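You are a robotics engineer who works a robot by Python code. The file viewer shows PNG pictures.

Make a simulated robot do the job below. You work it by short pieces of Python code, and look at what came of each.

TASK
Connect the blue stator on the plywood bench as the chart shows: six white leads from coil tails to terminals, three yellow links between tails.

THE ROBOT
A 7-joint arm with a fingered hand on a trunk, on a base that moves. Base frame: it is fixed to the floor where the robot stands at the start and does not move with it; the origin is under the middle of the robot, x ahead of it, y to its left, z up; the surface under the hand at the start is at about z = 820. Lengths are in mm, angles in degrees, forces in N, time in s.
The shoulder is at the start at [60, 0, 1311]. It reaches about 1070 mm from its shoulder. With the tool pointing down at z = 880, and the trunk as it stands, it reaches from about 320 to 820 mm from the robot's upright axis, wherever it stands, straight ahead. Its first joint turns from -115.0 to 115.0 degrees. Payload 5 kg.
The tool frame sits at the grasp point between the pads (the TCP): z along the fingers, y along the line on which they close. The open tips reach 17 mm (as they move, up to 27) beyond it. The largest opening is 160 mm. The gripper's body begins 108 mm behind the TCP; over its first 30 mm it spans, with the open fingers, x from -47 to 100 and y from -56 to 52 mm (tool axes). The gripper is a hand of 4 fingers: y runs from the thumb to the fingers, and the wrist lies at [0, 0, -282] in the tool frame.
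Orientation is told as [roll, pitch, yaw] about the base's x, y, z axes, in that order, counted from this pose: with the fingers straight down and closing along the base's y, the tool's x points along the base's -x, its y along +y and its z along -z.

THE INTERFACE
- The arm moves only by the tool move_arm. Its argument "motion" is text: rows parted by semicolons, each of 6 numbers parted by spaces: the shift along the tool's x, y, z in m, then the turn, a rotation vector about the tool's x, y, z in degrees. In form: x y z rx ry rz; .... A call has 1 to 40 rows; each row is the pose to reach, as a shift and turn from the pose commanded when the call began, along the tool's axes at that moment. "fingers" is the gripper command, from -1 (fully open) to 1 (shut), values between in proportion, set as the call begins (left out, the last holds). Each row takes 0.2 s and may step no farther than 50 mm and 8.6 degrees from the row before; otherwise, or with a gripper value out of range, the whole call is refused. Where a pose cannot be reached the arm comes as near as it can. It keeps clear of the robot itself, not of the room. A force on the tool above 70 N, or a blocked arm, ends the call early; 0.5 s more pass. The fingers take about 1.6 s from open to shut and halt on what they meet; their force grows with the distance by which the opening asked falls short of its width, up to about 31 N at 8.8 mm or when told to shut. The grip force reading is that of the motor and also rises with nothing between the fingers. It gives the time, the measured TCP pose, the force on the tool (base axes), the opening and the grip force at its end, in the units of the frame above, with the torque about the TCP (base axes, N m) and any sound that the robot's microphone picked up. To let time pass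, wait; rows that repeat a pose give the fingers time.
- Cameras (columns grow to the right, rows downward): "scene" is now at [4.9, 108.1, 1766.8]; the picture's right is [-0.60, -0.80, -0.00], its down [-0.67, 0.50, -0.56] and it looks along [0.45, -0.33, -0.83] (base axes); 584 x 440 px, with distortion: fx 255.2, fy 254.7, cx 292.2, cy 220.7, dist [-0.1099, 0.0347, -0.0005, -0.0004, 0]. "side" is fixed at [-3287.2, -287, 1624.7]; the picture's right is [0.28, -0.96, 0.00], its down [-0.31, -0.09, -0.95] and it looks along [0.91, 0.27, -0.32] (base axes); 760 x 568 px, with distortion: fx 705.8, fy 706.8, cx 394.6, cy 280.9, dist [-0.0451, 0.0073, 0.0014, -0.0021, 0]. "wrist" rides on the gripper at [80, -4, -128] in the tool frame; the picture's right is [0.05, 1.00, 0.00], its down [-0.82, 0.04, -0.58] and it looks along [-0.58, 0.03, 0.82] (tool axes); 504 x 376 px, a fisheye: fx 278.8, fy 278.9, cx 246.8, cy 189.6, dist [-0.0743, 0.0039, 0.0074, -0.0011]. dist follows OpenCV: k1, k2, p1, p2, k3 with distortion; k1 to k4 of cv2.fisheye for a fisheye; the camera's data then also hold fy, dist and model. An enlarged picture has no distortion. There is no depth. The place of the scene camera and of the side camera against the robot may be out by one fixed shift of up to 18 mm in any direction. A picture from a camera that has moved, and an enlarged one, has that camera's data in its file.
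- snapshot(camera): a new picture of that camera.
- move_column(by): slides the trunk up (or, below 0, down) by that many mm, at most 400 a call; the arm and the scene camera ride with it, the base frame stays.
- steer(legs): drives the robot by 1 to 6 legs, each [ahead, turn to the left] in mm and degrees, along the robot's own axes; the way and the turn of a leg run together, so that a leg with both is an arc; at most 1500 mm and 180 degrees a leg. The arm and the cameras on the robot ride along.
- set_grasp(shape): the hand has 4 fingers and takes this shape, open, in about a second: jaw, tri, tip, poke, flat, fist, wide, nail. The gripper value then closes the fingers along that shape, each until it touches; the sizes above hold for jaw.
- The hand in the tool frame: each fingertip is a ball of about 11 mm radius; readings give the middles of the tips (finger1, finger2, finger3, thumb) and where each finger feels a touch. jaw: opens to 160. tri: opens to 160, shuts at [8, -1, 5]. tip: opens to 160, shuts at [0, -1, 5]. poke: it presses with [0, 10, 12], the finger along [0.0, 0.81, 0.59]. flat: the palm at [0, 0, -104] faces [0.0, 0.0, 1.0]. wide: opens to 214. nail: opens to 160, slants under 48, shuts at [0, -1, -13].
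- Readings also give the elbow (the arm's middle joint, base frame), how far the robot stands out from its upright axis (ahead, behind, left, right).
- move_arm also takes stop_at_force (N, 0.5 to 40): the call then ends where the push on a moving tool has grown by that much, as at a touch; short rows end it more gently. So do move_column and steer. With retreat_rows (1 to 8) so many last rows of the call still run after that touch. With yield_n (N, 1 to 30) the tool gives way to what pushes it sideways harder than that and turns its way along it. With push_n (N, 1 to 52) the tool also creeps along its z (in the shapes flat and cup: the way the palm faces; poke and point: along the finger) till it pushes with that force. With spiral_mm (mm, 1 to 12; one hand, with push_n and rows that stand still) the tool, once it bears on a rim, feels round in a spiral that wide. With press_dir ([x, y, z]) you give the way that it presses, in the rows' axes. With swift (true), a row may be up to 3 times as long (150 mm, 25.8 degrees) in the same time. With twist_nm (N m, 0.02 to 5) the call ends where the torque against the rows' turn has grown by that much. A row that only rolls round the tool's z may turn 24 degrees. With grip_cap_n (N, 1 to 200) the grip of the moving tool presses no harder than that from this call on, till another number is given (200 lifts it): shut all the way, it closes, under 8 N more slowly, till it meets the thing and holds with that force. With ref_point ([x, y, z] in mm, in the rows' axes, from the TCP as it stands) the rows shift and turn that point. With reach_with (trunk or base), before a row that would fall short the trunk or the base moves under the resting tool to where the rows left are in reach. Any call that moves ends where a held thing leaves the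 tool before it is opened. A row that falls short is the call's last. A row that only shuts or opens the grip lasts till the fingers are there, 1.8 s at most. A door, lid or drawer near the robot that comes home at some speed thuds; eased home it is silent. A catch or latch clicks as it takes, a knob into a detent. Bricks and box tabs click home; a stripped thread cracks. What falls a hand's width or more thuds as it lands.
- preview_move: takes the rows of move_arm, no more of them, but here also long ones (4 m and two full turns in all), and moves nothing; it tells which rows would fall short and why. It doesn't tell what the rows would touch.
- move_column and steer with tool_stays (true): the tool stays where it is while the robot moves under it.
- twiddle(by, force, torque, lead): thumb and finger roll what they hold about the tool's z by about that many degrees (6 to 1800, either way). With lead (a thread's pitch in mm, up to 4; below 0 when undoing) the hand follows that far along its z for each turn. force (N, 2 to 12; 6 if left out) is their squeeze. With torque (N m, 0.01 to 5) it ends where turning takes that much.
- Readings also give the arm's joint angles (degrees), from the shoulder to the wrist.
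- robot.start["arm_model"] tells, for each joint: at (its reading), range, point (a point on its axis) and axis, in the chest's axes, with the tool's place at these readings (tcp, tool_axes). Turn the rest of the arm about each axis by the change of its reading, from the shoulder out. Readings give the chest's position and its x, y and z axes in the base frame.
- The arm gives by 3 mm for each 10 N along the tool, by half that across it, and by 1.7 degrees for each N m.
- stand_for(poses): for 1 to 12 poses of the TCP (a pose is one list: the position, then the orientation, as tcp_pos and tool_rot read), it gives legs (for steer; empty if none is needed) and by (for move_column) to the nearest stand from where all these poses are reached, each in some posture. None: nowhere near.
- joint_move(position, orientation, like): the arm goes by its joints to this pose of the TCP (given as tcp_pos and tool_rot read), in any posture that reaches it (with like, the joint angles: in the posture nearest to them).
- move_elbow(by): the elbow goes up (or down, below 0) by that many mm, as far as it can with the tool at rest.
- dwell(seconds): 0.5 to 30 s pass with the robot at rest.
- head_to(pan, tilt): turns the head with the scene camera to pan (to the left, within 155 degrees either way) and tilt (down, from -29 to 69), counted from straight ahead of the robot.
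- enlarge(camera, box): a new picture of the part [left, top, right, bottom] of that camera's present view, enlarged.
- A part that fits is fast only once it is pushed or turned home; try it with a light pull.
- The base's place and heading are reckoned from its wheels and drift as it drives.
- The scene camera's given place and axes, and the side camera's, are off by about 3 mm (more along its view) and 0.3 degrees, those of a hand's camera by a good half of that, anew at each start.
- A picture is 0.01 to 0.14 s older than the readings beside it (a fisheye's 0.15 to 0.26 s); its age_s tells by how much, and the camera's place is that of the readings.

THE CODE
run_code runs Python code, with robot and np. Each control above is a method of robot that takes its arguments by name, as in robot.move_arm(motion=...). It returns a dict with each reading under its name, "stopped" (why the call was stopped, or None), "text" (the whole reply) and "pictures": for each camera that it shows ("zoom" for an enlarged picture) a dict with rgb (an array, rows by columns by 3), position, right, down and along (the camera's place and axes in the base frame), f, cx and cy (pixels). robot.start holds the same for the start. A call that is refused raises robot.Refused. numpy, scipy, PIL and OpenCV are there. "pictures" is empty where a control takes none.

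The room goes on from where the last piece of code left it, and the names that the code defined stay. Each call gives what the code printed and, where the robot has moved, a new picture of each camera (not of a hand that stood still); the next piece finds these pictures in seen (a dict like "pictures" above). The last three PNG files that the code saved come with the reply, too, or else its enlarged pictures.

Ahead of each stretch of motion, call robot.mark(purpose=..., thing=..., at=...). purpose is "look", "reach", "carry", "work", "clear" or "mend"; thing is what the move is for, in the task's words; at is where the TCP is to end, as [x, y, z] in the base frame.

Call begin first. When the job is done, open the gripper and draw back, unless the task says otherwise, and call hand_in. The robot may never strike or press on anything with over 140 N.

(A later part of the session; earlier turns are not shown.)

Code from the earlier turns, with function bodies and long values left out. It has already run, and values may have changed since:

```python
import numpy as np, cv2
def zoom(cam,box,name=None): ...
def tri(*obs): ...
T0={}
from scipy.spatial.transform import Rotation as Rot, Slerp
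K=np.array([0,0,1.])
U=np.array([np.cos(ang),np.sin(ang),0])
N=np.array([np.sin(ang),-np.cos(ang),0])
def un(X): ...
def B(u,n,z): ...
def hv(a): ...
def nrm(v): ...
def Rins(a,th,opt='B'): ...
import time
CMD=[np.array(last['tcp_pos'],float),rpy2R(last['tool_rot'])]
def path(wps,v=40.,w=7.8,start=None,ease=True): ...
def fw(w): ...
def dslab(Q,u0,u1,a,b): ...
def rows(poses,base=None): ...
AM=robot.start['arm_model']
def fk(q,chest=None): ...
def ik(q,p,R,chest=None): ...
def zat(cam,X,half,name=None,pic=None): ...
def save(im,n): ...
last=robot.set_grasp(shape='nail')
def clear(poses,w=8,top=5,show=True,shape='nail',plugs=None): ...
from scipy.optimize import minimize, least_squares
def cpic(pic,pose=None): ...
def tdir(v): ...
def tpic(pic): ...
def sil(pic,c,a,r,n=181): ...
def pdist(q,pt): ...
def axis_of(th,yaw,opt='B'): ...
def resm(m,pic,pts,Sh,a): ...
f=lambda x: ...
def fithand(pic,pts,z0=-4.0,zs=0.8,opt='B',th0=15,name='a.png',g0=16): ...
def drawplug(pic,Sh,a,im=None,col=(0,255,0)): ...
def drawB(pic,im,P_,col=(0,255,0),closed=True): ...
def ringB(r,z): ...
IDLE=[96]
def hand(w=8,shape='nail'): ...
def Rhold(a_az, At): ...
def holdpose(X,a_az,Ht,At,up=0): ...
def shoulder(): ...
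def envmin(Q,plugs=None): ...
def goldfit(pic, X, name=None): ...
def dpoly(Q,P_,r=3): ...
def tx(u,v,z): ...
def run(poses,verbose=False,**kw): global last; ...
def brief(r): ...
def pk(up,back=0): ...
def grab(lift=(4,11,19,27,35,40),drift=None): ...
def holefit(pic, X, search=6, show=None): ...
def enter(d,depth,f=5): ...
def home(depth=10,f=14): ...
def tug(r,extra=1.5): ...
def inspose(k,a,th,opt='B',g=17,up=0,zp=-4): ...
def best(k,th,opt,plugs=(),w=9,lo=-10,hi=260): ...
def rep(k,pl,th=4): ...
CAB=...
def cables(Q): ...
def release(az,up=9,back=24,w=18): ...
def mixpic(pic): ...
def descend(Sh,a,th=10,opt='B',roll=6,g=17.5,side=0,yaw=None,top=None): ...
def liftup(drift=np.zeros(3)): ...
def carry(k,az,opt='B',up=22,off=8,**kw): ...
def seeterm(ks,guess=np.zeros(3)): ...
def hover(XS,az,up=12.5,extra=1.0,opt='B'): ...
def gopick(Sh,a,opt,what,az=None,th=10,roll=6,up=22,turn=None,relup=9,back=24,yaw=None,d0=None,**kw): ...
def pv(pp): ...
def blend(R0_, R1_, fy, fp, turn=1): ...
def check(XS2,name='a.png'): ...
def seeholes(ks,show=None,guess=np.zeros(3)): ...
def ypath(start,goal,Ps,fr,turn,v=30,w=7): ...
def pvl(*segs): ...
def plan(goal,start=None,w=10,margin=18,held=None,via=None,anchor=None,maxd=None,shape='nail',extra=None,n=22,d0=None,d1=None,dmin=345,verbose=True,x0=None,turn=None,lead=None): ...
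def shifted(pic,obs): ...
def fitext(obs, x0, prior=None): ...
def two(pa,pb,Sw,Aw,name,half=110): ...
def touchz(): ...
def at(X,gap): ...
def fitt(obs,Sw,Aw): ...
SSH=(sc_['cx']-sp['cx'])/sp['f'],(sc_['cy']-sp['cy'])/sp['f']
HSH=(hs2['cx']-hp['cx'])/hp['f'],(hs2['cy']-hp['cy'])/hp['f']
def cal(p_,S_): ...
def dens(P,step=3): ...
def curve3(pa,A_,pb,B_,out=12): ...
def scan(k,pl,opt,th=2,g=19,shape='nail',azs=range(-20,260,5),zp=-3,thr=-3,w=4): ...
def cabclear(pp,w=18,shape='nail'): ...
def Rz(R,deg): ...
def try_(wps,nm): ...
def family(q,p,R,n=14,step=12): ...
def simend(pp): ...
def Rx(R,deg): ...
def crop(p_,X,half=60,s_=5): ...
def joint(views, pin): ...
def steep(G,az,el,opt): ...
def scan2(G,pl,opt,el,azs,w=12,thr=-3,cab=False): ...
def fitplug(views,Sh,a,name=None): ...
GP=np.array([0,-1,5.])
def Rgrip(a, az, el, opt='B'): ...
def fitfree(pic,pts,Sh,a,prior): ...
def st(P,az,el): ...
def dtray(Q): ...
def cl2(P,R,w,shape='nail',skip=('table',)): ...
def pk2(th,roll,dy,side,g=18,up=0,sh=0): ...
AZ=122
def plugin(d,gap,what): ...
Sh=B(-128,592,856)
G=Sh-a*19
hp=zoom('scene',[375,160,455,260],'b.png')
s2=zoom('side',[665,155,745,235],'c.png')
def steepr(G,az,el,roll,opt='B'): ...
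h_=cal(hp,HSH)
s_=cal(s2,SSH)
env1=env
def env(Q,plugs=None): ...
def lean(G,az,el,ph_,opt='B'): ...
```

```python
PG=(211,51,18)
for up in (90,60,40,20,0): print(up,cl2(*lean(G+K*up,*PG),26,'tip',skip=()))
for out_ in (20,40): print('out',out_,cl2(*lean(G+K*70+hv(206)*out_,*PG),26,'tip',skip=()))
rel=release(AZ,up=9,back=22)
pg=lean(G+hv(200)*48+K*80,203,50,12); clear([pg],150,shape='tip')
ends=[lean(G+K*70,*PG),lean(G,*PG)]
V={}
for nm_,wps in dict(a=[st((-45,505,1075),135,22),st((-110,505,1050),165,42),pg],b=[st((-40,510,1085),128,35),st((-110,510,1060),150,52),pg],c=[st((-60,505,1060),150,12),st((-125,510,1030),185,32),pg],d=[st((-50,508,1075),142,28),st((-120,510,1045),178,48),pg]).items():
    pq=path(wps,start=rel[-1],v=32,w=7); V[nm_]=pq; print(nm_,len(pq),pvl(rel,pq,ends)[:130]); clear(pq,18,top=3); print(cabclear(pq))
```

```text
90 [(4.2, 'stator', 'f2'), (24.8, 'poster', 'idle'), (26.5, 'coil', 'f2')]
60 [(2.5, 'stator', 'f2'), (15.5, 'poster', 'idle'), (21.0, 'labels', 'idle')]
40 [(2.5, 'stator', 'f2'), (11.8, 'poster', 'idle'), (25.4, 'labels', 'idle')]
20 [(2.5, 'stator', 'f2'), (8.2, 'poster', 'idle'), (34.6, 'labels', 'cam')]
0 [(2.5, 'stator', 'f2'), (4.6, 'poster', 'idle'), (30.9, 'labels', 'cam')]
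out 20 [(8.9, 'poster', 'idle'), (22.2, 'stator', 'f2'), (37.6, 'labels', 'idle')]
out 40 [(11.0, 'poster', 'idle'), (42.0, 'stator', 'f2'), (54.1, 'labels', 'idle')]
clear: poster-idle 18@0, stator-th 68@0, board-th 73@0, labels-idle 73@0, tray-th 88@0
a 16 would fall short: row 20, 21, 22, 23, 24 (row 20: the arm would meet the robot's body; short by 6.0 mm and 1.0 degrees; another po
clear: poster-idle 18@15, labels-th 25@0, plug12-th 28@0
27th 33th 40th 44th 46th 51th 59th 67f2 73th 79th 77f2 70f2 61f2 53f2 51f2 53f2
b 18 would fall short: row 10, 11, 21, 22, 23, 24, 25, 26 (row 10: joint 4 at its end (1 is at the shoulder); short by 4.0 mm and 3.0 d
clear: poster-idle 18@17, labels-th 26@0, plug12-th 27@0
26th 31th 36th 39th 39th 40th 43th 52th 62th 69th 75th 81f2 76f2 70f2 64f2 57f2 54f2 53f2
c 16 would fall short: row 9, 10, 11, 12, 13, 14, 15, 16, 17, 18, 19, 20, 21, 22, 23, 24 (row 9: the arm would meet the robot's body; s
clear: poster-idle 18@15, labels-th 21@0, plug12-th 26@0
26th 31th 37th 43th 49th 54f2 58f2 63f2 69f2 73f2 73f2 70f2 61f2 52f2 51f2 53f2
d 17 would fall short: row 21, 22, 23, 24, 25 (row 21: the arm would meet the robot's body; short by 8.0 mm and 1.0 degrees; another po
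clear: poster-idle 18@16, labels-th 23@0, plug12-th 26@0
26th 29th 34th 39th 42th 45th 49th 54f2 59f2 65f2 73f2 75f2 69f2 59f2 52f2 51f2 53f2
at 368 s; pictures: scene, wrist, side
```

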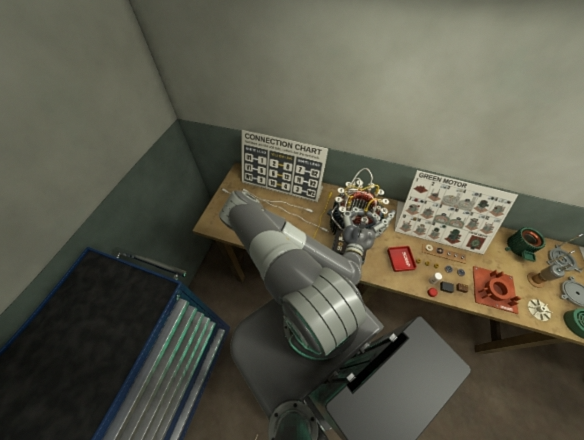

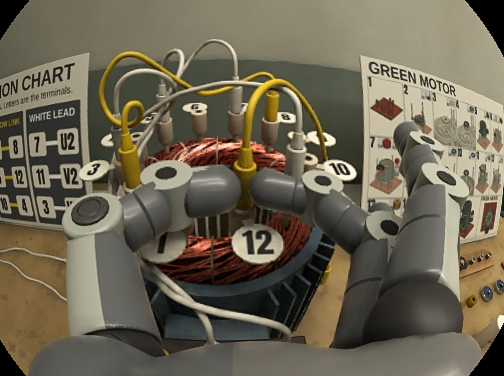

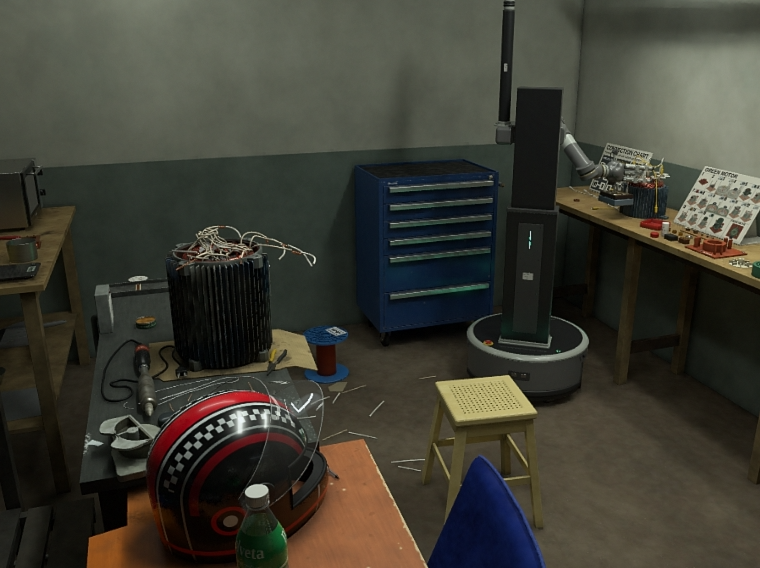

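```python
q=np.array(last['joint angles']); print('now'); family(q,*CMD,n=10)
for p_,R_ in rel+V['a']+ends: q,e=ik(q,p_,R_)
print('pick',q.round()); family(q,*ends[-1],n=14)
print(robot.preview_move(motion=rows(rel+V['a']+ends))['text'][:400])
```

```text
now
-10 [-112.  150.    1.  131.   45.  -20. -124.] [  85. -123. 1026.]
-8 [ -90.  148.  -13.  131.   62.  -30. -142.] [ 155.  -98. 1030.]
-6 [ -66.  144.  -26.  131.   71.  -44. -152.] [ 230.  -53. 1047.]
-4 [ -42.  134.  -36.  131.   77.  -63. -160.] [ 308.   29. 1090.]
-2 [ -20.  120.  -40.  131.   81.  -86. -165.] [ 352.  144. 1162.]
0 [  -0.  105.  -37.  130.   82. -110. -170.] [ 335.  264. 1250.]
2 [  20.   92.  -29.  131.   83. -134. -173.] [ 255.  361. 1332.]
4 [  43.   82.  -17.  131.   78. -155. -181.] [ 119.  417. 1396.]
6 [  63.   78.   -4.  131.   61. -158. -201.] [ -10.  417. 1421.]
8 [  79.   78.    5.  131.   39. -148. -224.] [-103.  391. 1420.]
10 [  93.   81.   15.  131.   18. -135. -248.] [-185.  345. 1403.]
pick [  74.  153. -155.   77.  155. -216.  -91.]
-14 [ 129.  101. -299.   77.  302. -305.  -42.] [-304.  172. 1290.]
-12 [ 134.  112. -285.   77.  278. -294.  -37.] [-292.  142. 1227.]
-10 [ 136.  125. -269.   77.  254. -278.  -38.] [-258.  125. 1158.]
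-8 [ 132.  139. -250.   77.  229. -260.  -46.] [-203.  129. 1099.]
-6 [ 122.  149. -227.   77.  207. -245.  -57.] [-147.  149. 1064.]
-4 [ 107.  154. -203.   77.  189. -234.  -68.] [-104.  172. 1050.]
-2 [  91.  155. -179.   77.  173. -225.  -79.] [ -69.  196. 1046.]
0 [  74.  153. -155.   77.  155. -216.  -91.] [ -35.  223. 1050.]
2 [  60.  148. -132.   77.  134. -207. -106.] [  -0.  258. 1065.]
4 [  50.  138. -109.   77.  109. -203. -123.] [  34.  306. 1101.]
6 [  47.  121.  -86.   77.   91. -215. -130.] [  54.  366. 1176.]
8 [  53.  103.  -64.   77.   79. -239. -128.] [  28.  410. 1277.]
10 [  63.   88.  -42.   77.   68. -263. -122.] [ -35.  414. 1361.]
12 [  79.   80.  -18.   77.   54. -285. -112.] [-119.  385. 1413.]
14 [  95.   78.    5.   77.   35. -302.  -98.] [-197.  334. 1424.]
would fall short: row 20, 21, 22, 23, 24 (row 20: the arm would meet the robot's body; short by 6.0 mm and 1.0 degrees; another posture of the arm reaches the last pose; with reach_with the robot looks for a place from which the rows are in reach)
fingertips at the last pose, as now bent (base frame): [[302.0, -623.0, 925.0], [235.0, -573.0, 892.0], [268.0, -656.0, 889.0], [219.0, -552.0, 885.0]]
at 368 s; pictures: scene, wrist, side
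```

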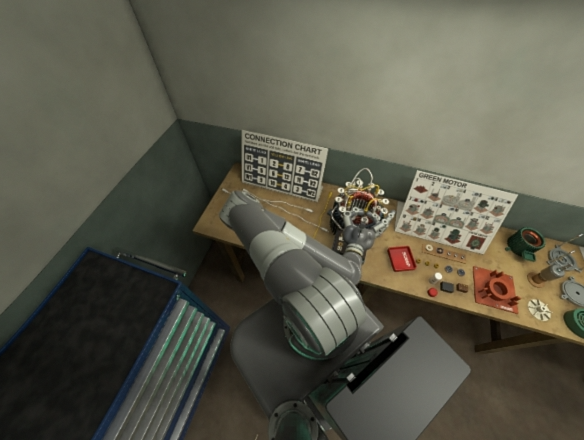

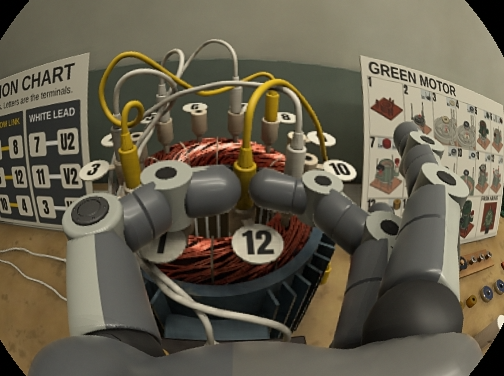

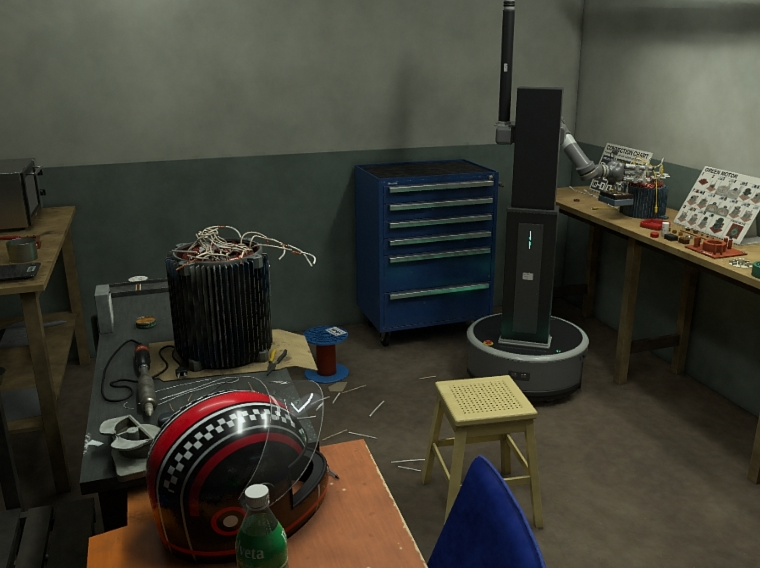

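```python
for nm_,wps in dict(e=[st((-45,510,1080),135,28),st((-115,520,1070),170,62),st((-170,550,1020),200,70),pg],
                    f=[st((-45,510,1080),135,28),st((-120,520,1090),175,55),st((-185,560,1060),205,55),pg],
                    g=[st((-45,510,1080),135,22),st((-120,505,1050),160,42),st((-200,520,1000),180,50),pg],
                    h=[st((-45,515,1090),138,25),st((-110,535,1130),175,40),st((-175,570,1070),205,45),pg],
                    i=[st((-45,510,1080),135,28),st((-115,510,1050),160,70),st((-175,540,990),200,82),pg]).items():
    pq=path(wps,start=rel[-1],v=32,w=7); V[nm_]=pq; print(nm_,len(pq),pvl(rel,pq,ends)[:150]); clear(pq,18,top=3)
```

```text
e 21 would fall short: row 21, 23, 24, 25, 26, 27, 28, 29 (row 21: the arm would meet the robot's body; short by 9.0 mm and 3.0 degrees; another posture of
clear: poster-idle 18@20, labels-th 24@0, plug12-th 26@0
f 20 would fall short: row 25, 26, 27, 28 (row 25: the arm would meet the robot's body; short by 22.0 mm and 2.0 degrees; another posture of the arm reache
clear: poster-idle 18@19, labels-th 24@0, plug12-th 26@0
g 17 would fall short: row 21, 22, 23, 24, 25 (row 21: the arm would meet the robot's body; short by 22.0 mm and 7.0 degrees; another posture of the arm re
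clear: poster-idle 18@16, labels-th 26@0, plug12-th 27@0
h 19 would fall short: row 24, 25, 26, 27 (row 24: the arm would meet the robot's body; short by 16.0 mm and 2.0 degrees; another posture of the arm reache
clear: poster-idle 18@18, labels-th 24@0, plug12-th 26@0
i 24 would fall short: row 19, 22, 23, 24, 25, 26, 27, 28, 29, 30, 31, 32 (row 19: the arm would meet the robot's body; short by 13.0 mm and 6.0 degrees; a
clear: poster-idle 18@23, labels-th 24@0, plug12-th 26@0
at 368 s; pictures: scene, wrist, side
```

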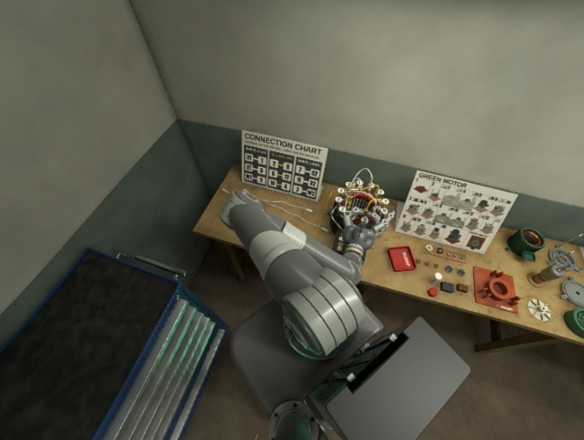

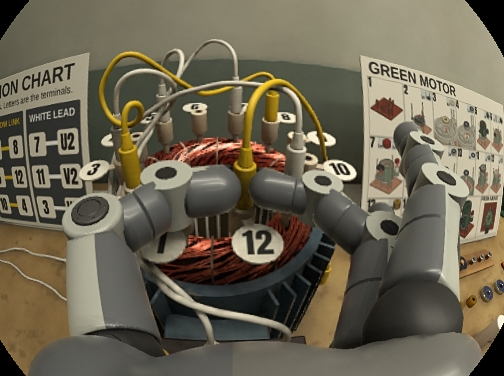

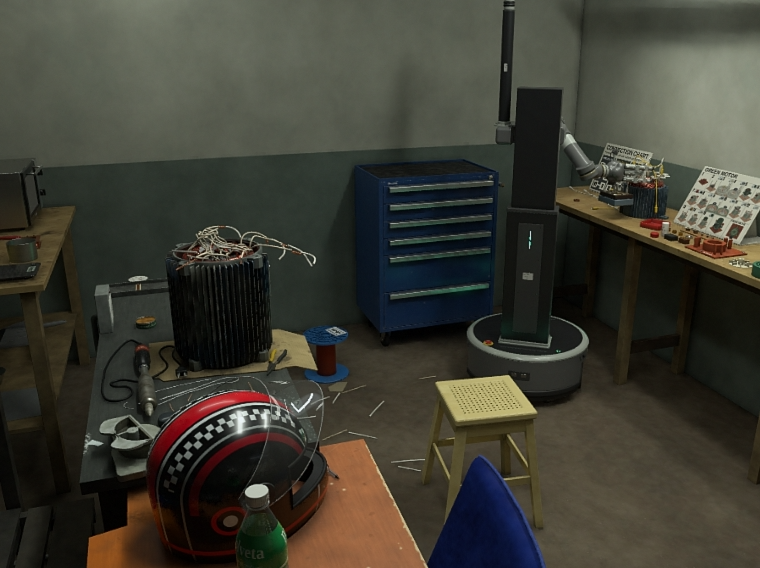

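```python
for wp_ in (st((-140,512,1030),168,44),):
    pq=path([st((-45,505,1075),135,22),wp_],start=rel[-1],v=32,w=7); print(pvl(rel,pq)); clear([wp_],150,shape='tip'); clear(pq,18)
    q=np.array(last['joint angles'])
    for p_,R_ in rel+pq: q,e=ik(q,p_,R_)
    family(q,*wp_,n=18)
```

```text
every row is in reach
clear: plugV2-th 53@0, labels-th 53@0, plugV1-th 77@0, plugU2-th 78@0, stator-th 80@0
clear: labels-th 25@0, plug12-th 28@0, tails-th 36@0, plug11-f2 42@0, plug2-th 50@0
-18 [ 147.   73. -305.  115.  164.  -24. -167.] [-329.   52. 1471.]
-16 [ 153.   83. -297.  115.  139.  -32. -144.] [-338.   16. 1413.]
-14 [ 160.  101. -284.  115.  119.  -52. -122.] [-326.  -25. 1297.]
-12 [ 163.  120. -273.  115.  112.  -75. -112.] [-280.  -31. 1183.]
-10 [ 162.  139. -260.  115.  109.  -99. -104.] [-208.   -1. 1091.]
-8 [ 151.  156. -240.  115.  110. -122.  -97.] [-132.   51. 1036.]
-6 [ 132.  163. -217.  115.  112. -137.  -92.] [ -86.   89. 1019.]
-4 [ 112.  166. -193.  115.  114. -147.  -88.] [ -58.  116. 1015.]
-2 [  90.  166. -168.  115.  119. -159.  -82.] [ -34.  140. 1015.]
0 [  73.  164. -150.  115.  133. -178.  -67.] [ -14.  161. 1017.]
2 [  74.  164. -150.  115.  132. -177.  -67.] [ -15.  161. 1017.]
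4 [  74.  164. -150.  115.  132. -176.  -68.] [ -15.  161. 1017.]
6 [  74.  164. -150.  115.  131. -176.  -69.] [ -15.  160. 1017.]
8 [  74.  164. -150.  115.  131. -175.  -69.] [ -15.  160. 1017.]
10 [  74.  164. -151.  115.  130. -175.  -69.] [ -15.  160. 1017.]
12 [  74.  164. -151.  115.  130. -174.  -70.] [ -16.  160. 1017.]
14 [  75.  164. -151.  115.  130. -174.  -70.] [ -16.  160. 1017.]
16 [  75.  164. -151.  115.  129. -174.  -70.] [ -16.  159. 1017.]
18 [  75.  164. -151.  115.  129. -174.  -71.] [ -16.  159. 1017.]
at 368 s; pictures: scene, wrist, side
```

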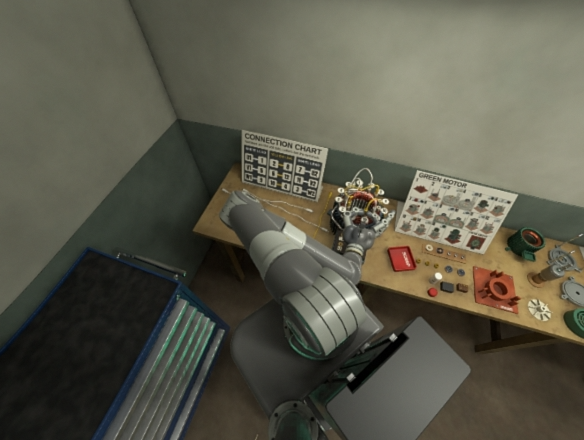

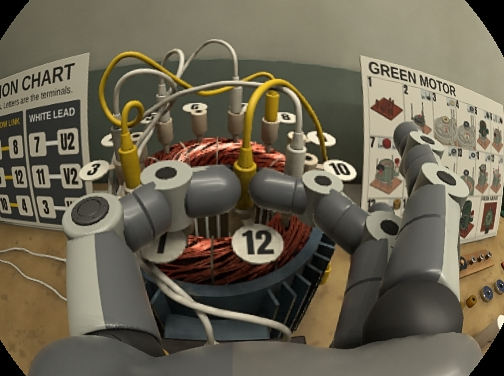

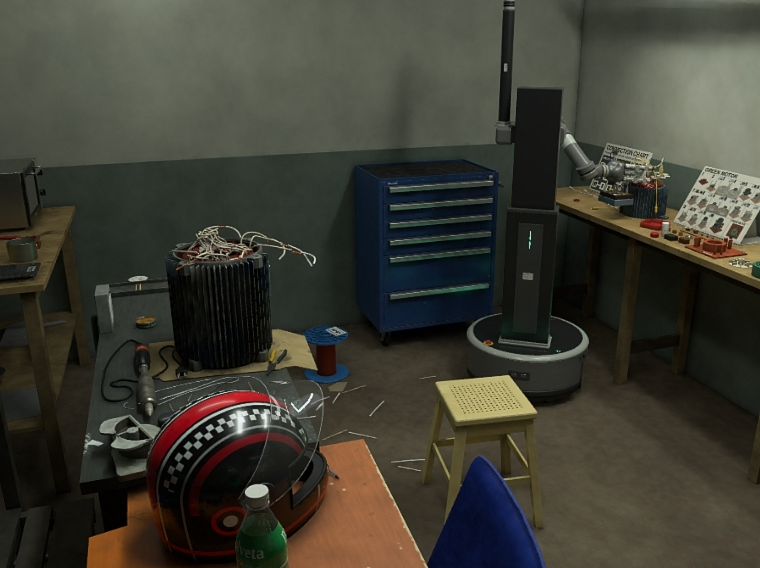

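```python
def swiv(q):
    pt=fk(q)[3]; s_=nrm(pt[5]-pt[1]); up=nrm(K-s_*s_[2]); lf=np.cross(up,s_); e_=pt[3]-pt[1]; return np.degrees(np.arctan2(e_@lf,e_@up))
def iks(q,p,R,sw):
    q=np.array(q,float)
    for it in range(80):
        a_,Ra,ax,pt=fk(q); s0=swiv(q); e=np.r_[(p-a_)/300,Rot.from_matrix(R@Ra.T).as_rotvec(),np.radians(sw-s0)]
        J=np.vstack([np.concatenate([np.cross(ax,a_-pt)/300,ax],1).T,[(swiv(q+np.eye(7)[i]*0.01)-s0)/0.01 for i in range(7)]])
        dq=J.T@np.linalg.solve(J@J.T+1e-4*np.eye(7),e); dq*=min(1,0.2/(np.abs(dq).max()+1e-9)); q+=np.degrees(dq)
        if np.linalg.norm(e)<1e-4: break
    return q,np.linalg.norm(e)
q0=np.array(last['joint angles']); sw0=swiv(q0); print(sw0)
for wp_ in (st((-50,505,1075),130,25),st((-80,510,1070),135,40),st((-130,510,1040),135,52)):
    pq=path([wp_],start=rel[-1],v=32,w=7); q=q0; print(pvl(rel,pq)[:100])
    for p_,R_ in rel+pq: q,e=iks(q,p_,R_,sw0)
    for sw in np.linspace(sw0,-20,7): q,e=iks(q,*wp_,sw); print('  ',round(sw),q.round(),un(fk(q)[3][3]).round(),'E' if e>1e-3 else '')
```

```text
82.0835502217769
every row is in reach
   82 [  12.   93.  -52.  146.   50. -131. -159.] [ 286.  340. 1333.] 
   65 [  23.   81.  -47.  146.   40. -129. -176.] [ 229.  378. 1414.] 
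   48 [  35.   70.  -39.  146.   28. -124. -196.] [ 151.  395. 1486.] 
   31 [  50.   61.  -28.  146.   16. -116. -216.] [  59.  390. 1540.] 
   14 [  68.   55.  -14.  146.    5. -106. -236.] [ -39.  361. 1573.] 
   -3 [  89.   53.    3.  146.   -4.  -95. -255.] [-134.  314. 1581.] 
   -20 [ 108.   56.   19.  146.  -10.  -83. -273.] [-218.  250. 1564.] 
every row is in reach
   82 [  18.   90.  -67.  141.   16. -124. -165.] [ 254.  366. 1365.] 
   65 [  25.   75.  -60.  141.    2. -112. -186.] [ 208.  381. 1458.] 
   48 [  35.   62.  -51.  141.  -10.  -98. -205.] [ 142.  378. 1540.] 
   31 [  49.   51.  -38.  141.  -18.  -85. -223.] [  60.  355. 1601.] 
   14 [  68.   43.  -19.  141.  -24.  -71. -240.] [ -30.  315. 1639.] 
   -3 [  92.   41.    4.  141.  -26.  -58. -259.] [-119.  261. 1648.] 
   -20 [ 115.   45.   27.  141.  -22.  -46. -280.] [-202.  198. 1629.] 
every row is in reach
   82 [  24.   90.  -71.  133.   -6. -113. -170.] [ 217.  386. 1370.] 
   65 [  30.   75.  -64.  133.  -19.  -98. -188.] [ 177.  393. 1462.] 
   48 [  39.   62.  -54.  133.  -30.  -82. -204.] [ 117.  382. 1543.] 
   31 [  52.   50.  -40.  133.  -38.  -66. -219.] [  42.  353. 1604.] 
   14 [  70.   42.  -20.  133.  -43.  -51. -235.] [ -41.  309. 1641.] 
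   -3 [  94.   40.    4.  133.  -42.  -36. -255.] [-125.  253. 1651.] 
   -20 [ 117.   45.   28.  133.  -28.  -24. -284.] [-203.  192. 1631.]
at 368 s; pictures: scene, wrist, side
```

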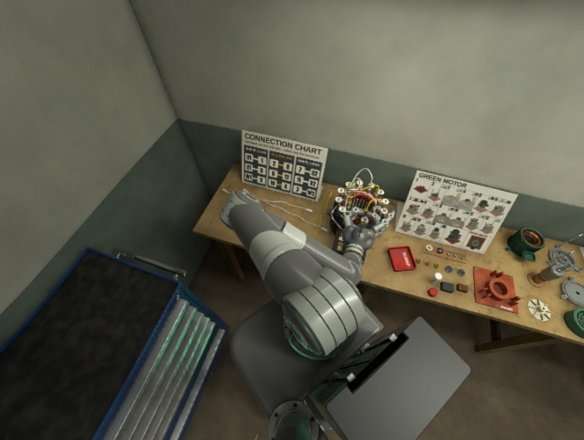

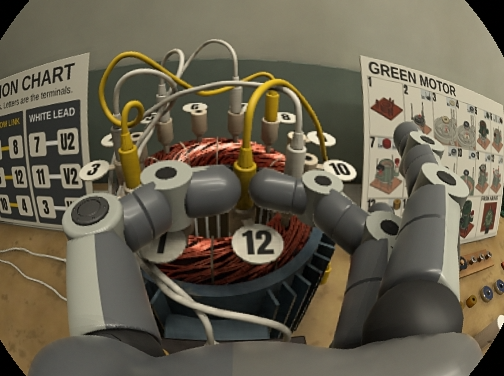

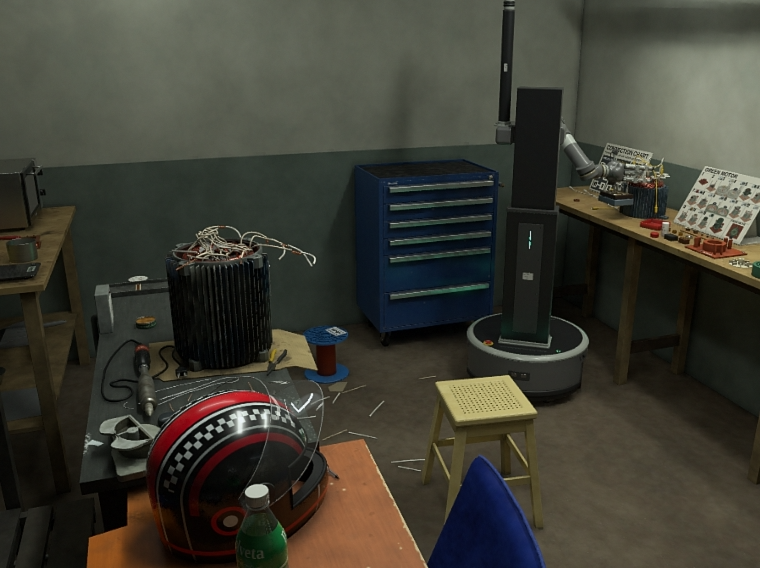

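```python
def jsim(qa,qb,n=25,w=18,shape='nail'):
    pp=[fk(qa+(qb-qa)*t_)[:2] for t_ in np.linspace(0,1,n)]
    print([un(p_).round().tolist() for p_,_ in pp[::3]]); c=clear(pp,w,shape=shape); print(cabclear(pp,w,shape)); return pp
like=np.array([79,80,-18,77,54,75,-112.])
for endp in (pg,lean(G+hv(195)*75+K*150,200,48,8)):
    qb,e=iks(like,*endp,0); print('end',qb.round(),e)
    for wp_ in (st((-45,500,1085),128,22),st((-100,495,1075),135,35)):
        pq=path([wp_],start=rel[-1],v=32,w=7); q=q0
        for p_,R_ in rel+pq: q,e=iks(q,p_,R_,sw0)
        print('start',q.round()); jsim(q,qb)
for nm_,P_ in (('pick',lean(G,*PG)),('tail6',steep(T0[6]+K*19,212,50,'B'))):
    for sw in (20,0,-20): print(nm_,sw,iks(like,*P_,sw)[0].round())
```

```text
end [ 95.  68.  -0.  82.  33.  65. -90.] 2.5221462469191272e-08
start [  10.   94.  -50.  147.   56. -130. -158.]
[[-46.0, 495.0, 1087.0], [-159.0, 509.0, 1055.0], [-253.0, 480.0, 994.0], [-302.0, 430.0, 916.0], [-297.0, 393.0, 840.0], [-253.0, 391.0, 792.0], [-200.0, 434.0, 790.0], [-168.0, 506.0, 847.0], [-178.0, 579.0, 959.0]]
clear: table-idle -32@16, stator-idle -16@20, tray-idle -2@18, poster-idle 14@23, board-cam 37@19
49th 38th 43th 58th 78th 108th 127bo 132bo 128wr 118wr 108wr 99wr 94wr 93wr 97wr 106wr 108id 81id 52id 25id 4id -12id 18id 41f2 53f2
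start [  24.   91.  -64.  142.   28. -137. -162.]
[[-102.0, 491.0, 1078.0], [-214.0, 523.0, 1059.0], [-318.0, 507.0, 1019.0], [-384.0, 459.0, 957.0], [-395.0, 409.0, 885.0], [-353.0, 389.0, 827.0], [-281.0, 416.0, 807.0], [-212.0, 489.0, 848.0], [-178.0, 579.0, 959.0]]
clear: table-idle -29@14, tray-idle -13@15, parts-f2 7@11, poster-idle 18@24, stator-idle 31@21
67th 62th 72th 89th 115th 142th 171th 202th 202wr 193wr 185wr 178wr 174wr 173wr 175wr 171wr 153id 127id 101id 61id 24id 15id 35id 56f2 53f2
end [ 98.  61.  -0.  83.  26.  73. -84.] 2.2341685583658236e-05
start [  10.   94.  -50.  147.   56. -130. -158.]
[[-46.0, 495.0, 1087.0], [-161.0, 509.0, 1056.0], [-256.0, 479.0, 995.0], [-301.0, 431.0, 918.0], [-293.0, 399.0, 850.0], [-252.0, 403.0, 815.0], [-207.0, 446.0, 831.0], [-186.0, 510.0, 903.0], [-202.0, 566.0, 1029.0]]
clear: table-idle -31@16, tray-f2 -10@16, stator-idle 2@19, poster-idle 42@21, parts-th 42@12
49th 38th 44th 60th 81th 112th 129bo 133bo 130wr 121wr 113wr 108wr 106wr 110wr 118wr 103id 76id 48id 28id 8id -8id 20id 53id 74f2 98f2
start [  24.   91.  -64.  142.   28. -137. -162.]
[[-102.0, 491.0, 1078.0], [-217.0, 523.0, 1061.0], [-323.0, 505.0, 1022.0], [-388.0, 457.0, 963.0], [-397.0, 410.0, 898.0], [-356.0, 393.0, 850.0], [-289.0, 423.0, 847.0], [-229.0, 490.0, 904.0], [-202.0, 566.0, 1029.0]]
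clear: table-idle -25@14, tray-idle -13@16, parts-f2 8@12, poster-idle 55@22, stator-idle 59@21
67th 62th 73th 92th 120th 149th 180th 206bo 208wr 200wr 194wr 191wr 190wr 187wr 182wr 164id 141id 120id 89id 60id 44id 49id 69id 89f2 98f2
pick 20 [  79.   80.  -18.   77.   54.   75. -112.]
pick 0 [  91.   78.   -0.   77.   40.   61. -102.]
pick -20 [104.  80.  18.  77.  19.  51. -87.]
tail6 20 [ 61.  66. -22.  70.  36.  89. -75.]
tail6 0 [ 74.  64.  -0.  70.  21.  77. -63.]
tail6 -20 [ 86.  66.  22.  70.   2.  70. -50.]
at 368 s; pictures: none, as the robot has not moved
```

```python
import inspect
names=[n for n,v in globals().items() if inspect.isfunction(v)]
print(last['text'])
ph=robot.snapshot(camera='scene')['pictures']['scene']; ps=robot.snapshot(camera='side')['pictures']['side']; pw=robot.snapshot(camera='wrist')['pictures']['wrist']
z1=zat('scene',B(0,600,950),70,'a.png',ph); z2=zat('side',B(0,500,1050),90,'b.png',ps); save(pw['rgb'],'c.png')
print(un(CMD[0]), Sh, G, PG)
print({k:np.round(v).tolist() for k,v in CAB.items()})
print(AM)
```

```text
time: 368.2
tcp_pos: [291.8, -458.3, 1042.9]
tool_rot: [-7.5, 87.4, 114.4]
contact_force: [-0.9, 0.3, -7.9]
mean force: [-0.02, 0.65, -6.92]
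torque: [-0.03, -0.01, 0.02]
width: 1.8
grip_force: 20.1
shape: nail
fingertips: [[29.5, 96.5, 4.1], [-0.2, 12.2, -11.0], [-30.6, 95.5, 3.7], [0.9, -15.1, -14.2]]
touch: [-, [-1.3, 5.0, -3.6], -, [-1.6, -6.0, -3.9]]
joint angles: [-0.1, 104.9, -36.9, 130.2, 82.5, -109.5, -169.5]
elbow: [425.2, -23.4, 1253.0]
joints allow a turn about the tool's z of: [360.0, 0.0]
trunk travel left (down, up): [-990.0, 0.0]
robot x, y, heading: [-1.0, 2.5, -0.1]
stands out: [507.0, 302.0, 345.0, 528.0]
chest position: [0.3, -0.8, 1379.8]
chest axes: [[1.0, 0.0, -0.0003], [0.0, 1.0, 0.0004], [0.0003, -0.0004, 1.0]]
head pan, tilt: [-36.7, 56.2]
[ -26.6  540.  1043.8] [ 235.7 -557.9  856. ] [ 235.7 -557.9  875. ] (211, 51, 18)
{'7': [[-21.0, 682.0, 1060.0], [-19.0, 683.0, 1079.0], [-13.0, 692.0, 1093.0], [-3.0, 708.0, 1095.0], [9.0, 720.0, 1088.0], [22.0, 728.0, 1077.0], [33.0, 726.0, 1063.0], [42.0, 715.0, 1051.0], [47.0, 699.0, 1041.0], [51.0, 684.0, 1032.0], [55.0, 666.0, 1023.0], [56.0, 647.0, 1021.0], [55.0, 629.0, 1024.0], [55.0, 611.0, 1027.0], [54.0, 592.0, 1025.0], [54.0, 573.0, 1023.0], [35.0, 535.0, 1015.0], [5.0, 495.0, 1005.0], [-5.0, 476.0, 975.0]], '11': [[76.0, 593.0, 1010.0], [75.0, 609.0, 1014.0], [70.0, 619.0, 1026.0], [61.0, 624.0, 1040.0], [47.0, 625.0, 1053.0], [34.0, 624.0, 1062.0], [19.0, 621.0, 1071.0], [5.0, 616.0, 1078.0], [-10.0, 608.0, 1083.0], [-24.0, 598.0, 1086.0], [-35.0, 587.0, 1086.0], [-55.0, 563.0, 1075.0], [-56.0, 561.0, 1060.0]], '3': [[64.0, 591.0, 1063.0], [61.0, 590.0, 1077.0], [53.0, 589.0, 1089.0], [40.0, 594.0, 1092.0], [32.0, 603.0, 1089.0], [28.0, 614.0, 1081.0], [28.0, 626.0, 1071.0], [30.0, 636.0, 1061.0], [35.0, 644.0, 1052.0], [44.0, 652.0, 1042.0], [53.0, 658.0, 1033.0], [61.0, 661.0, 1023.0], [85.0, 640.0, 1005.0], [98.0, 600.0, 1000.0],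 [85.0, 540.0, 1000.0], [50.0, 490.0, 1000.0], [35.0, 476.0, 975.0]], '5': [[46, 662, 1060], [40, 660, 1085], [15, 652, 1098], [0, 635, 1085], [20, 625, 1060], [55, 618, 1035], [75, 605, 1012], [100, 560, 995], [80, 490, 985], [30, 450, 1000], [-5, 431, 975]], 'Y28': [[46, 560, 1060], [42, 568, 1083], [40, 580, 1070], [62, 575, 1075], [62, 590, 1115], [40, 605, 1115], [0, 620, 1085], [-35, 650, 1080], [-55, 663, 1080], [-55, 663, 1060]], 'Y12': [[-24, 542, 1060], [-28, 550, 1085], [-45, 570, 1092], [-75, 590, 1065], [-100, 598, 1020], [-118, 596, 970], [-126, 593, 893], [-128, 592, 850]]}
{'at': [62.2, 13.28, -42.01, 108.47, -10.25, 72.93, 141.51], 'range': [[-112.0, 112.0], [-18.0, 155.0], [-147.0, 147.0], [2.0, 147.0], [-164.0, 164.0], [-164.0, 164.0], [-172.0, 172.0]], 'point': [[60.0, 0.1, -99.9], [60.0, 0.1, 0.1], [72.4, -23.5, 113.0], [91.4, -116.1, 369.9], [57.5, -241.2, 345.1], [-16.1, -465.3, 219.4], [-16.1, -465.3, 149.4]], 'axis': [[0.0, -0.0001, -1.0], [0.8846, 0.4664, 0.0], [0.1071, -0.2032, 0.9733], [0.961, -0.2297, -0.1537], [-0.2756, -0.8385, -0.4701], [0.6778, -0.5389, -0.5001], [0.0, -0.0001, -1.0]], 'slides': [False, False, False, False, False, False, False], 'tcp': [-16.1, -465.3, -62.3], 'tool_axes': [[-1.0, 0.0, 0.0], [-0.0001, 1.0, -0.0001], [0.0, -0.0001, -1.0]]}
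at 368 s; pictures: a.png, b.png, c.png
```

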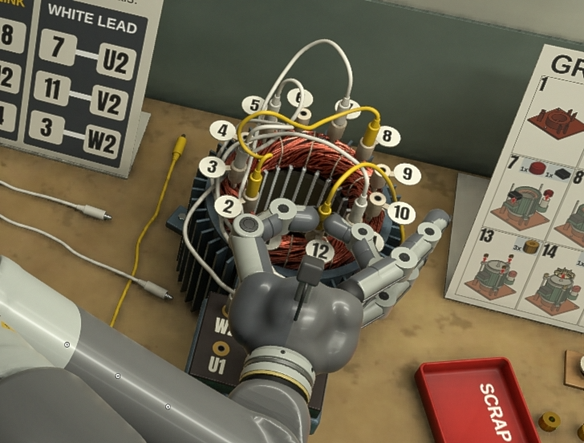

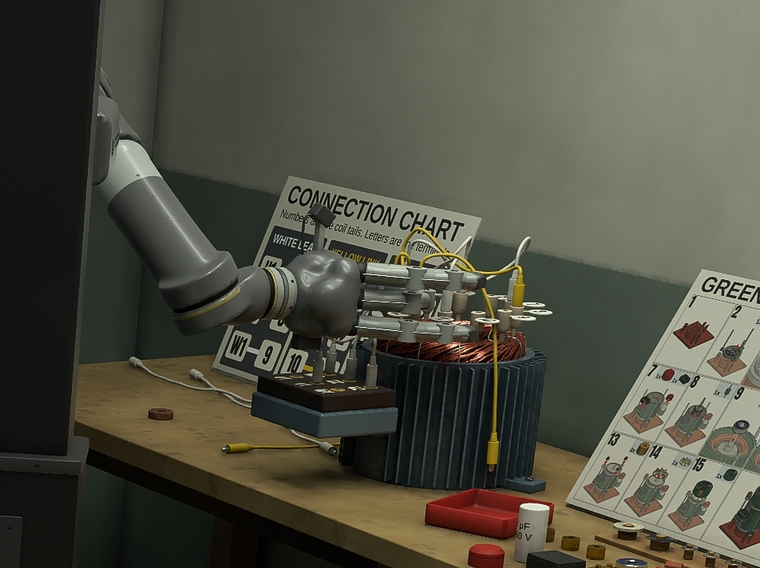

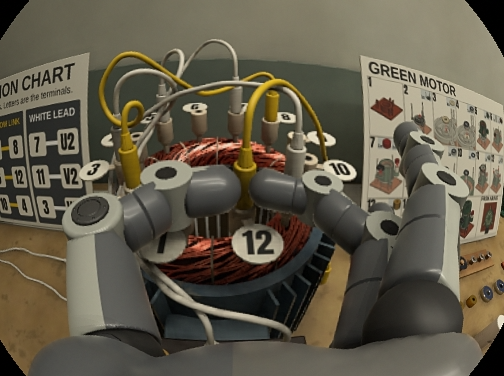

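```python
q0=np.array(last['joint angles'])
rel=release(AZ,up=9,back=22)
pg=lean(G+hv(200)*48+K*80,203,50,12)
qp,e=iks([85,80,-10,77,50,70,-105],*pg,0); print(qp.round(),e,swiv(qp))
Mb=np.stack([U,N,K],1)
Ch,rh,nmh=hand(18,'nail'); Ch=Ch[::2]; rh=rh[::2]+1
def armpts(q):
    p,R,ax,pt=fk(q); W=Ch@R.T+p
    A_=np.array([pt[3]*(1-t)+pt[5]*t for t in np.linspace(0,1,6)])
    return p,R,np.vstack([W,A_]),np.r_[rh,np.full(6,62.)],pt
def jclear(q):
    p,R,W,r_,pt=armpts(q); Q=W@Mb; return p,R,np.minimum(envmin(Q),cables(Q))-r_,pt,W,r_
def jres(qa,qb,n=14,mg=30):
    out=[];P=[]
    d0=jclear(qa)[2]; pa=fk(qa)[0]; pb=fk(qb)[0]
    for t in np.linspace(0,1,n)[1:]**1.5:
        p,R,d,pt,W,r_=jclear(qa+(qb-qa)*t); P.append(p)
        m=np.minimum(mg,d0+0.3*np.linalg.norm(p-pa))
        s=np.clip((p-pa)@(pb-pa)/((pb-pa)@(pb-pa)+1e-9),0,1)
        out+=[np.sqrt((np.maximum(m-d,0)**2).sum()+1e-6),max(0,min(pa[2],pb[2])-25-p[2]),max(0,np.linalg.norm(pa+s*(pb-pa)-p)-160),max(0,(200+r_-np.hypot(W[:,0],W[:,1]))[:-6].max())]
    return np.array(out),np.array(P)
def solveb(qa,x0):
    def res(x):
        o,P=jres(qa,x)
        return np.r_[o,(x-qa)*0.05,(x-qp)*0.08,(P[-1]-pg[0])*0.03,max(0,28-x[5])*3,np.diff(P,axis=0).ravel()*0.03]
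    s=least_squares(res,x0,max_nfev=25,diff_step=1e-3); return s
for bk,up,el in [(50,40,8),(40,60,20),(30,80,30)]:
    pA=(CMD[0]+hv(AZ)*bk+K*up, Rot.from_rotvec(np.cross(hv(AZ),K)*np.radians(el)).as_matrix()@CMD[1])
    pp=path([pA],start=rel[-1],v=30); print(bk,up,el,pvl(rel,pp),'wrist d',np.linalg.norm(un(pA[0]-282*pA[1][:,2])-shoulder()).round())
    qa=q0.copy()
    for p_,R_ in rel+pp: qa,e=ik(qa,p_,R_)
    print(' qa',qa.round())
    s=solveb(qa,np.array([80,45,-10,95,60,30,-120.])); o,P=jres(qa,s.x); print(' qb',s.x.round(),'cost %.0f'%s.cost,'viol',o.reshape(-1,4).max(0).round(1)); print([un(p).round().tolist() for p in P[::2]])
```

```text
[ 95.  68.  -0.  82.  33.  65. -90.] 1.0804990222899219e-05 -6.1070016832022e-08
50 40 8 every row is in reach wrist d 306.0
 qa [  -4.  101.  -38.  146.   75. -113. -160.]
 qb [  57.   85. -132.   49.   58.   89. -127.] cost 1192 viol [ 2.6  0.   0.  40.2]
[[-42.0, 508.0, 1096.0], [-121.0, 569.0, 1150.0], [-233.0, 625.0, 1221.0], [-349.0, 670.0, 1299.0], [-434.0, 708.0, 1385.0], [-465.0, 729.0, 1468.0], [-446.0, 709.0, 1501.0]]
40 60 20 would fall short: row 9, 10 (row 9: joint 4 at its end (1 is at the shoulder); short by 9.0 mm and 3.0 degrees; the last pose is in reach with the tru wrist d 271.0
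 qa [  -4.   92.  -52.  151.   46. -107. -162.]
 qb [  13.   29.  -73.  111.  -16.   30. -110.] cost 426 viol [ 0.6  0.   0.  20.9]
[[-28.0, 509.0, 1107.0], [-45.0, 542.0, 1120.0], [-72.0, 582.0, 1139.0], [-105.0, 617.0, 1166.0], [-147.0, 636.0, 1209.0], [-201.0, 624.0, 1277.0], [-268.0, 562.0, 1365.0]]
30 80 30 would fall short: row 10, 11, 12 (row 10: joint 4 at its end (1 is at the shoulder); short by 15.0 mm and 6.0 degrees; the last pose is in reach with  wrist d 267.0
 qa [  -5.   87.  -66.  152.   18.  -99. -161.]
 qb [ 39.  47. -46. 104.   2.  29. -89.] cost 85 viol [0.1 0.4 0.  0. ]
[[-34.0, 517.0, 1123.0], [-71.0, 541.0, 1121.0], [-123.0, 565.0, 1115.0], [-180.0, 579.0, 1106.0], [-230.0, 581.0, 1098.0], [-261.0, 576.0, 1105.0], [-269.0, 571.0, 1144.0]]
at 368 s; pictures: scene, wrist, side
```

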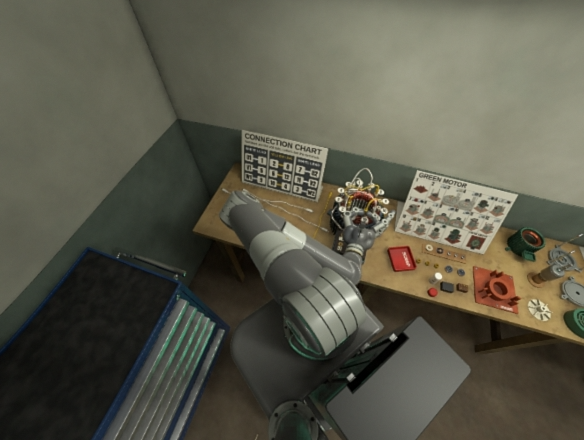

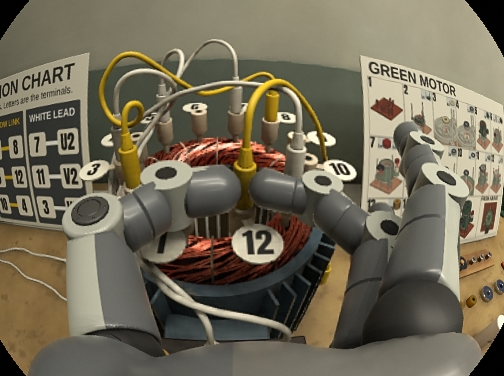

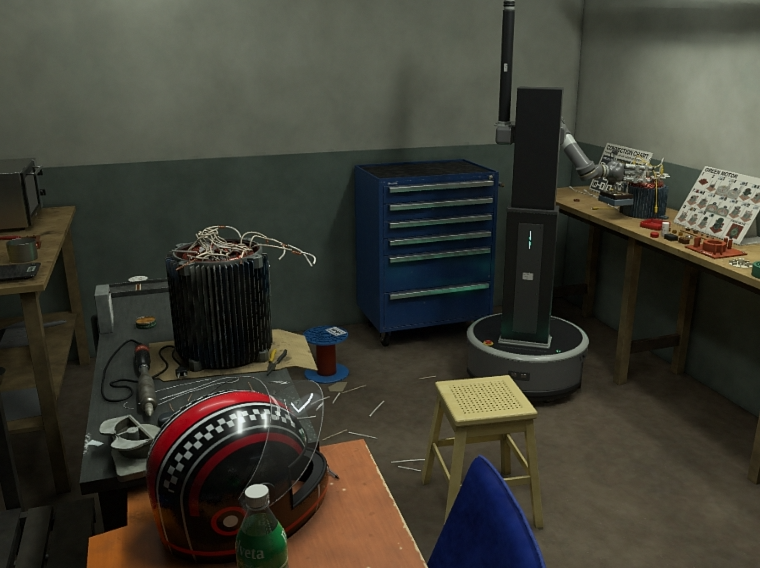

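```python
qr=q0.copy()
for p_,R_ in rel: qr,e=ik(qr,p_,R_)
print(qr.round())
def stageA(x):
    pA=(rel[-1][0]+x[0]*U+x[1]*N+x[2]*K, Rot.from_rotvec(np.radians(x[3:6])).as_matrix()@rel[-1][1])
    qa=qr.copy(); sl=Slerp([0,1],Rot.from_matrix([rel[-1][1],pA[1]])); ds=[]
    for t in (0.33,0.66,1):
        qa,e=ik(qa,rel[-1][0]*(1-t)+pA[0]*t,sl(t).as_matrix()); ds.append(jclear(qa)[2])
    return pA,qa,ds
dr=jclear(qr)[2]
def res2(x):
    pA,qa,ds=stageA(x[:6]); qb=x[6:]
    o,P=jres(qa,qb,n=12,mg=45)
    L=np.linalg.norm(x[:3])
    c=[np.sqrt((np.maximum(np.minimum(35,dr+0.4*L*t)-d,0)**2).sum()+1e-6) for d,t in zip(ds,(0.33,0.66,1))]
    return np.r_[o,c,max(0,22-ds[-1].min())*2,max(0,qa[3]-142)*5,max(0,-165-qa[6])*5,x[:3]*0.02,x[3:6]*0.08,(qb-qa)*0.04,(qb-qp)*0.08,(P[-1]-pg[0])*0.03,max(0,32-qb[5])*3,np.diff(P,axis=0).ravel()*0.03]
t0=time.time(); sols=[]
for x0 in ([-20,-20,60,0,0,0,39,47,-46,104,2,32,-89],[-60,-20,60,0,0,20,70,45,-10,95,60,32,-120]):
    s=least_squares(res2,np.array(x0,float)+0.5,max_nfev=30,x_scale=10,diff_step=1e-3); sols.append(s)
    pA,qa,ds=stageA(s.x[:6]); qb=s.x[6:]; o,P=jres(qa,qb)
    print('cost %.0f'%s.cost,s.x[:6].round(),'qa',qa.round(),'qb',qb.round(),'swiv',swiv(qb).round(),'viol',o.reshape(-1,4).max(0).round(1),time.time()-t0); jsim(qa,qb); print(pvl(rel,path([pA],start=rel[-1],v=30)))
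```

```text
[  -2.  106.  -35.  134.   86. -112. -165.]
cost 94 [-14.  -7.  62.  16.  -1.  16.] qa [  -2.  125.  -57.  142.   87. -139. -108.] qb [  27.   57.  -57.  105.    9.   32. -108.] swiv 45.0 viol [0. 0. 0. 0.] 55.61495113372803
[[-40.0, 511.0, 1115.0], [-82.0, 558.0, 1146.0], [-143.0, 590.0, 1156.0], [-202.0, 606.0, 1144.0], [-245.0, 609.0, 1120.0], [-268.0, 605.0, 1098.0], [-273.0, 595.0, 1089.0], [-267.0, 580.0, 1101.0], [-256.0, 559.0, 1137.0]]
clear: labels-idle 41@23, plug12-f2 60@0, plug11-f2 61@1, stator-idle 64@19, tails-idle 70@23
46f2 46f2 48f2 56th 66th 77id 76id 76id 75id 75id 72pa 70pa 68pa 67pa 66pa 66pa 63id 59id 57id 55id 54id 53id 54id 53id 54id
every row is in reach
cost 90 [-231.   17.  143.   -8.  -47.  -11.] qa [  20.  115.  -54.  122.   98. -101. -125.] qb [  32.   54.  -53.  114.   59.   32. -102.] swiv 41.0 viol [0. 0. 0. 0.] 119.71832513809204
[[-257.0, 535.0, 1195.0], [-310.0, 525.0, 1204.0], [-353.0, 510.0, 1191.0], [-379.0, 495.0, 1161.0], [-382.0, 487.0, 1122.0], [-363.0, 487.0, 1085.0], [-323.0, 496.0, 1058.0], [-268.0, 514.0, 1050.0], [-203.0, 535.0, 1065.0]]
clear: labels-idle 34@23, tails-idle 55@24, plug8-idle 61@24, coil-idle 70@23, stator-idle 75@22
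163bo 164wr 155wr 147wr 140wr 135wr 131wr 130wr 131wr 131wr 124wr 118wr 115wr 114wr 115wr 118wr 124wr 129id 109id 90id 74id 61id 50id 46id 46id
every row is in reach
at 368 s; pictures: scene, wrist, side
```

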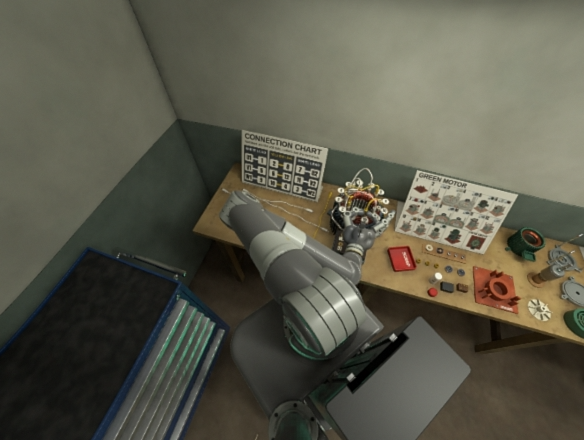

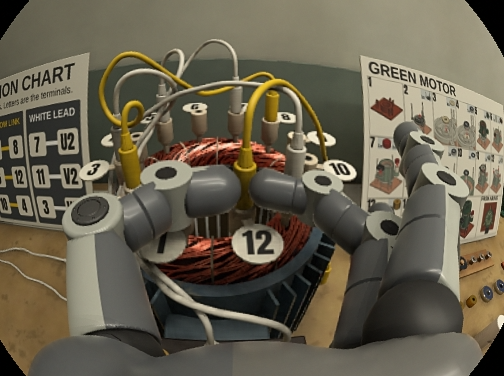

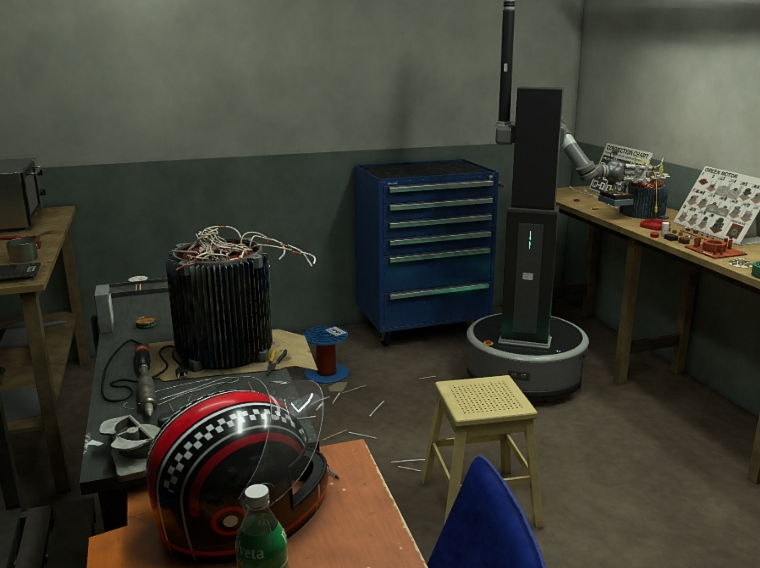

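```python
xA=np.array([-60,-4,88,14,-8,12.])
pA,qa,ds=stageA(xA); print(qa.round(),ds[-1].min())
mid=(rel[-1][0]+hv(AZ)*8+K*32-U*6,Rot.from_rotvec(np.radians(xA[3:]*0.3)).as_matrix()@rel[-1][1])
pp=path([mid,pA],start=rel[-1],v=30); IDLE[0]=96
c=clear(pp,18); print(cabclear(pp,18)); t_=pvl(rel,pp); print(t_)
if 'every row' in t_ and c>3:
    robot.mark(purpose='clear',thing='yellow link 6-12, plug in tail 12',at=[float(x) for x in pA[0]])
    r=run(rel+pp,fingers=fw(18)); print(r['joint angles'],un(np.array(r['elbow'])))
```

```text
[   3.  130.  -59.  140.   91. -134. -103.] 71.85592999897551
clear: plug12-th 30@0, labels-idle 30@0, tails-th 40@0, plug11-f2 44@0, plug2-th 50@0
27th 37th 44th 55th 67th 73th
would fall short: row 12 (row 12: the arm would meet the robot's body; short by 9.0 mm and 1.0 degrees; another posture of the arm reaches the last po
at 368 s; pictures: scene, wrist, side
```

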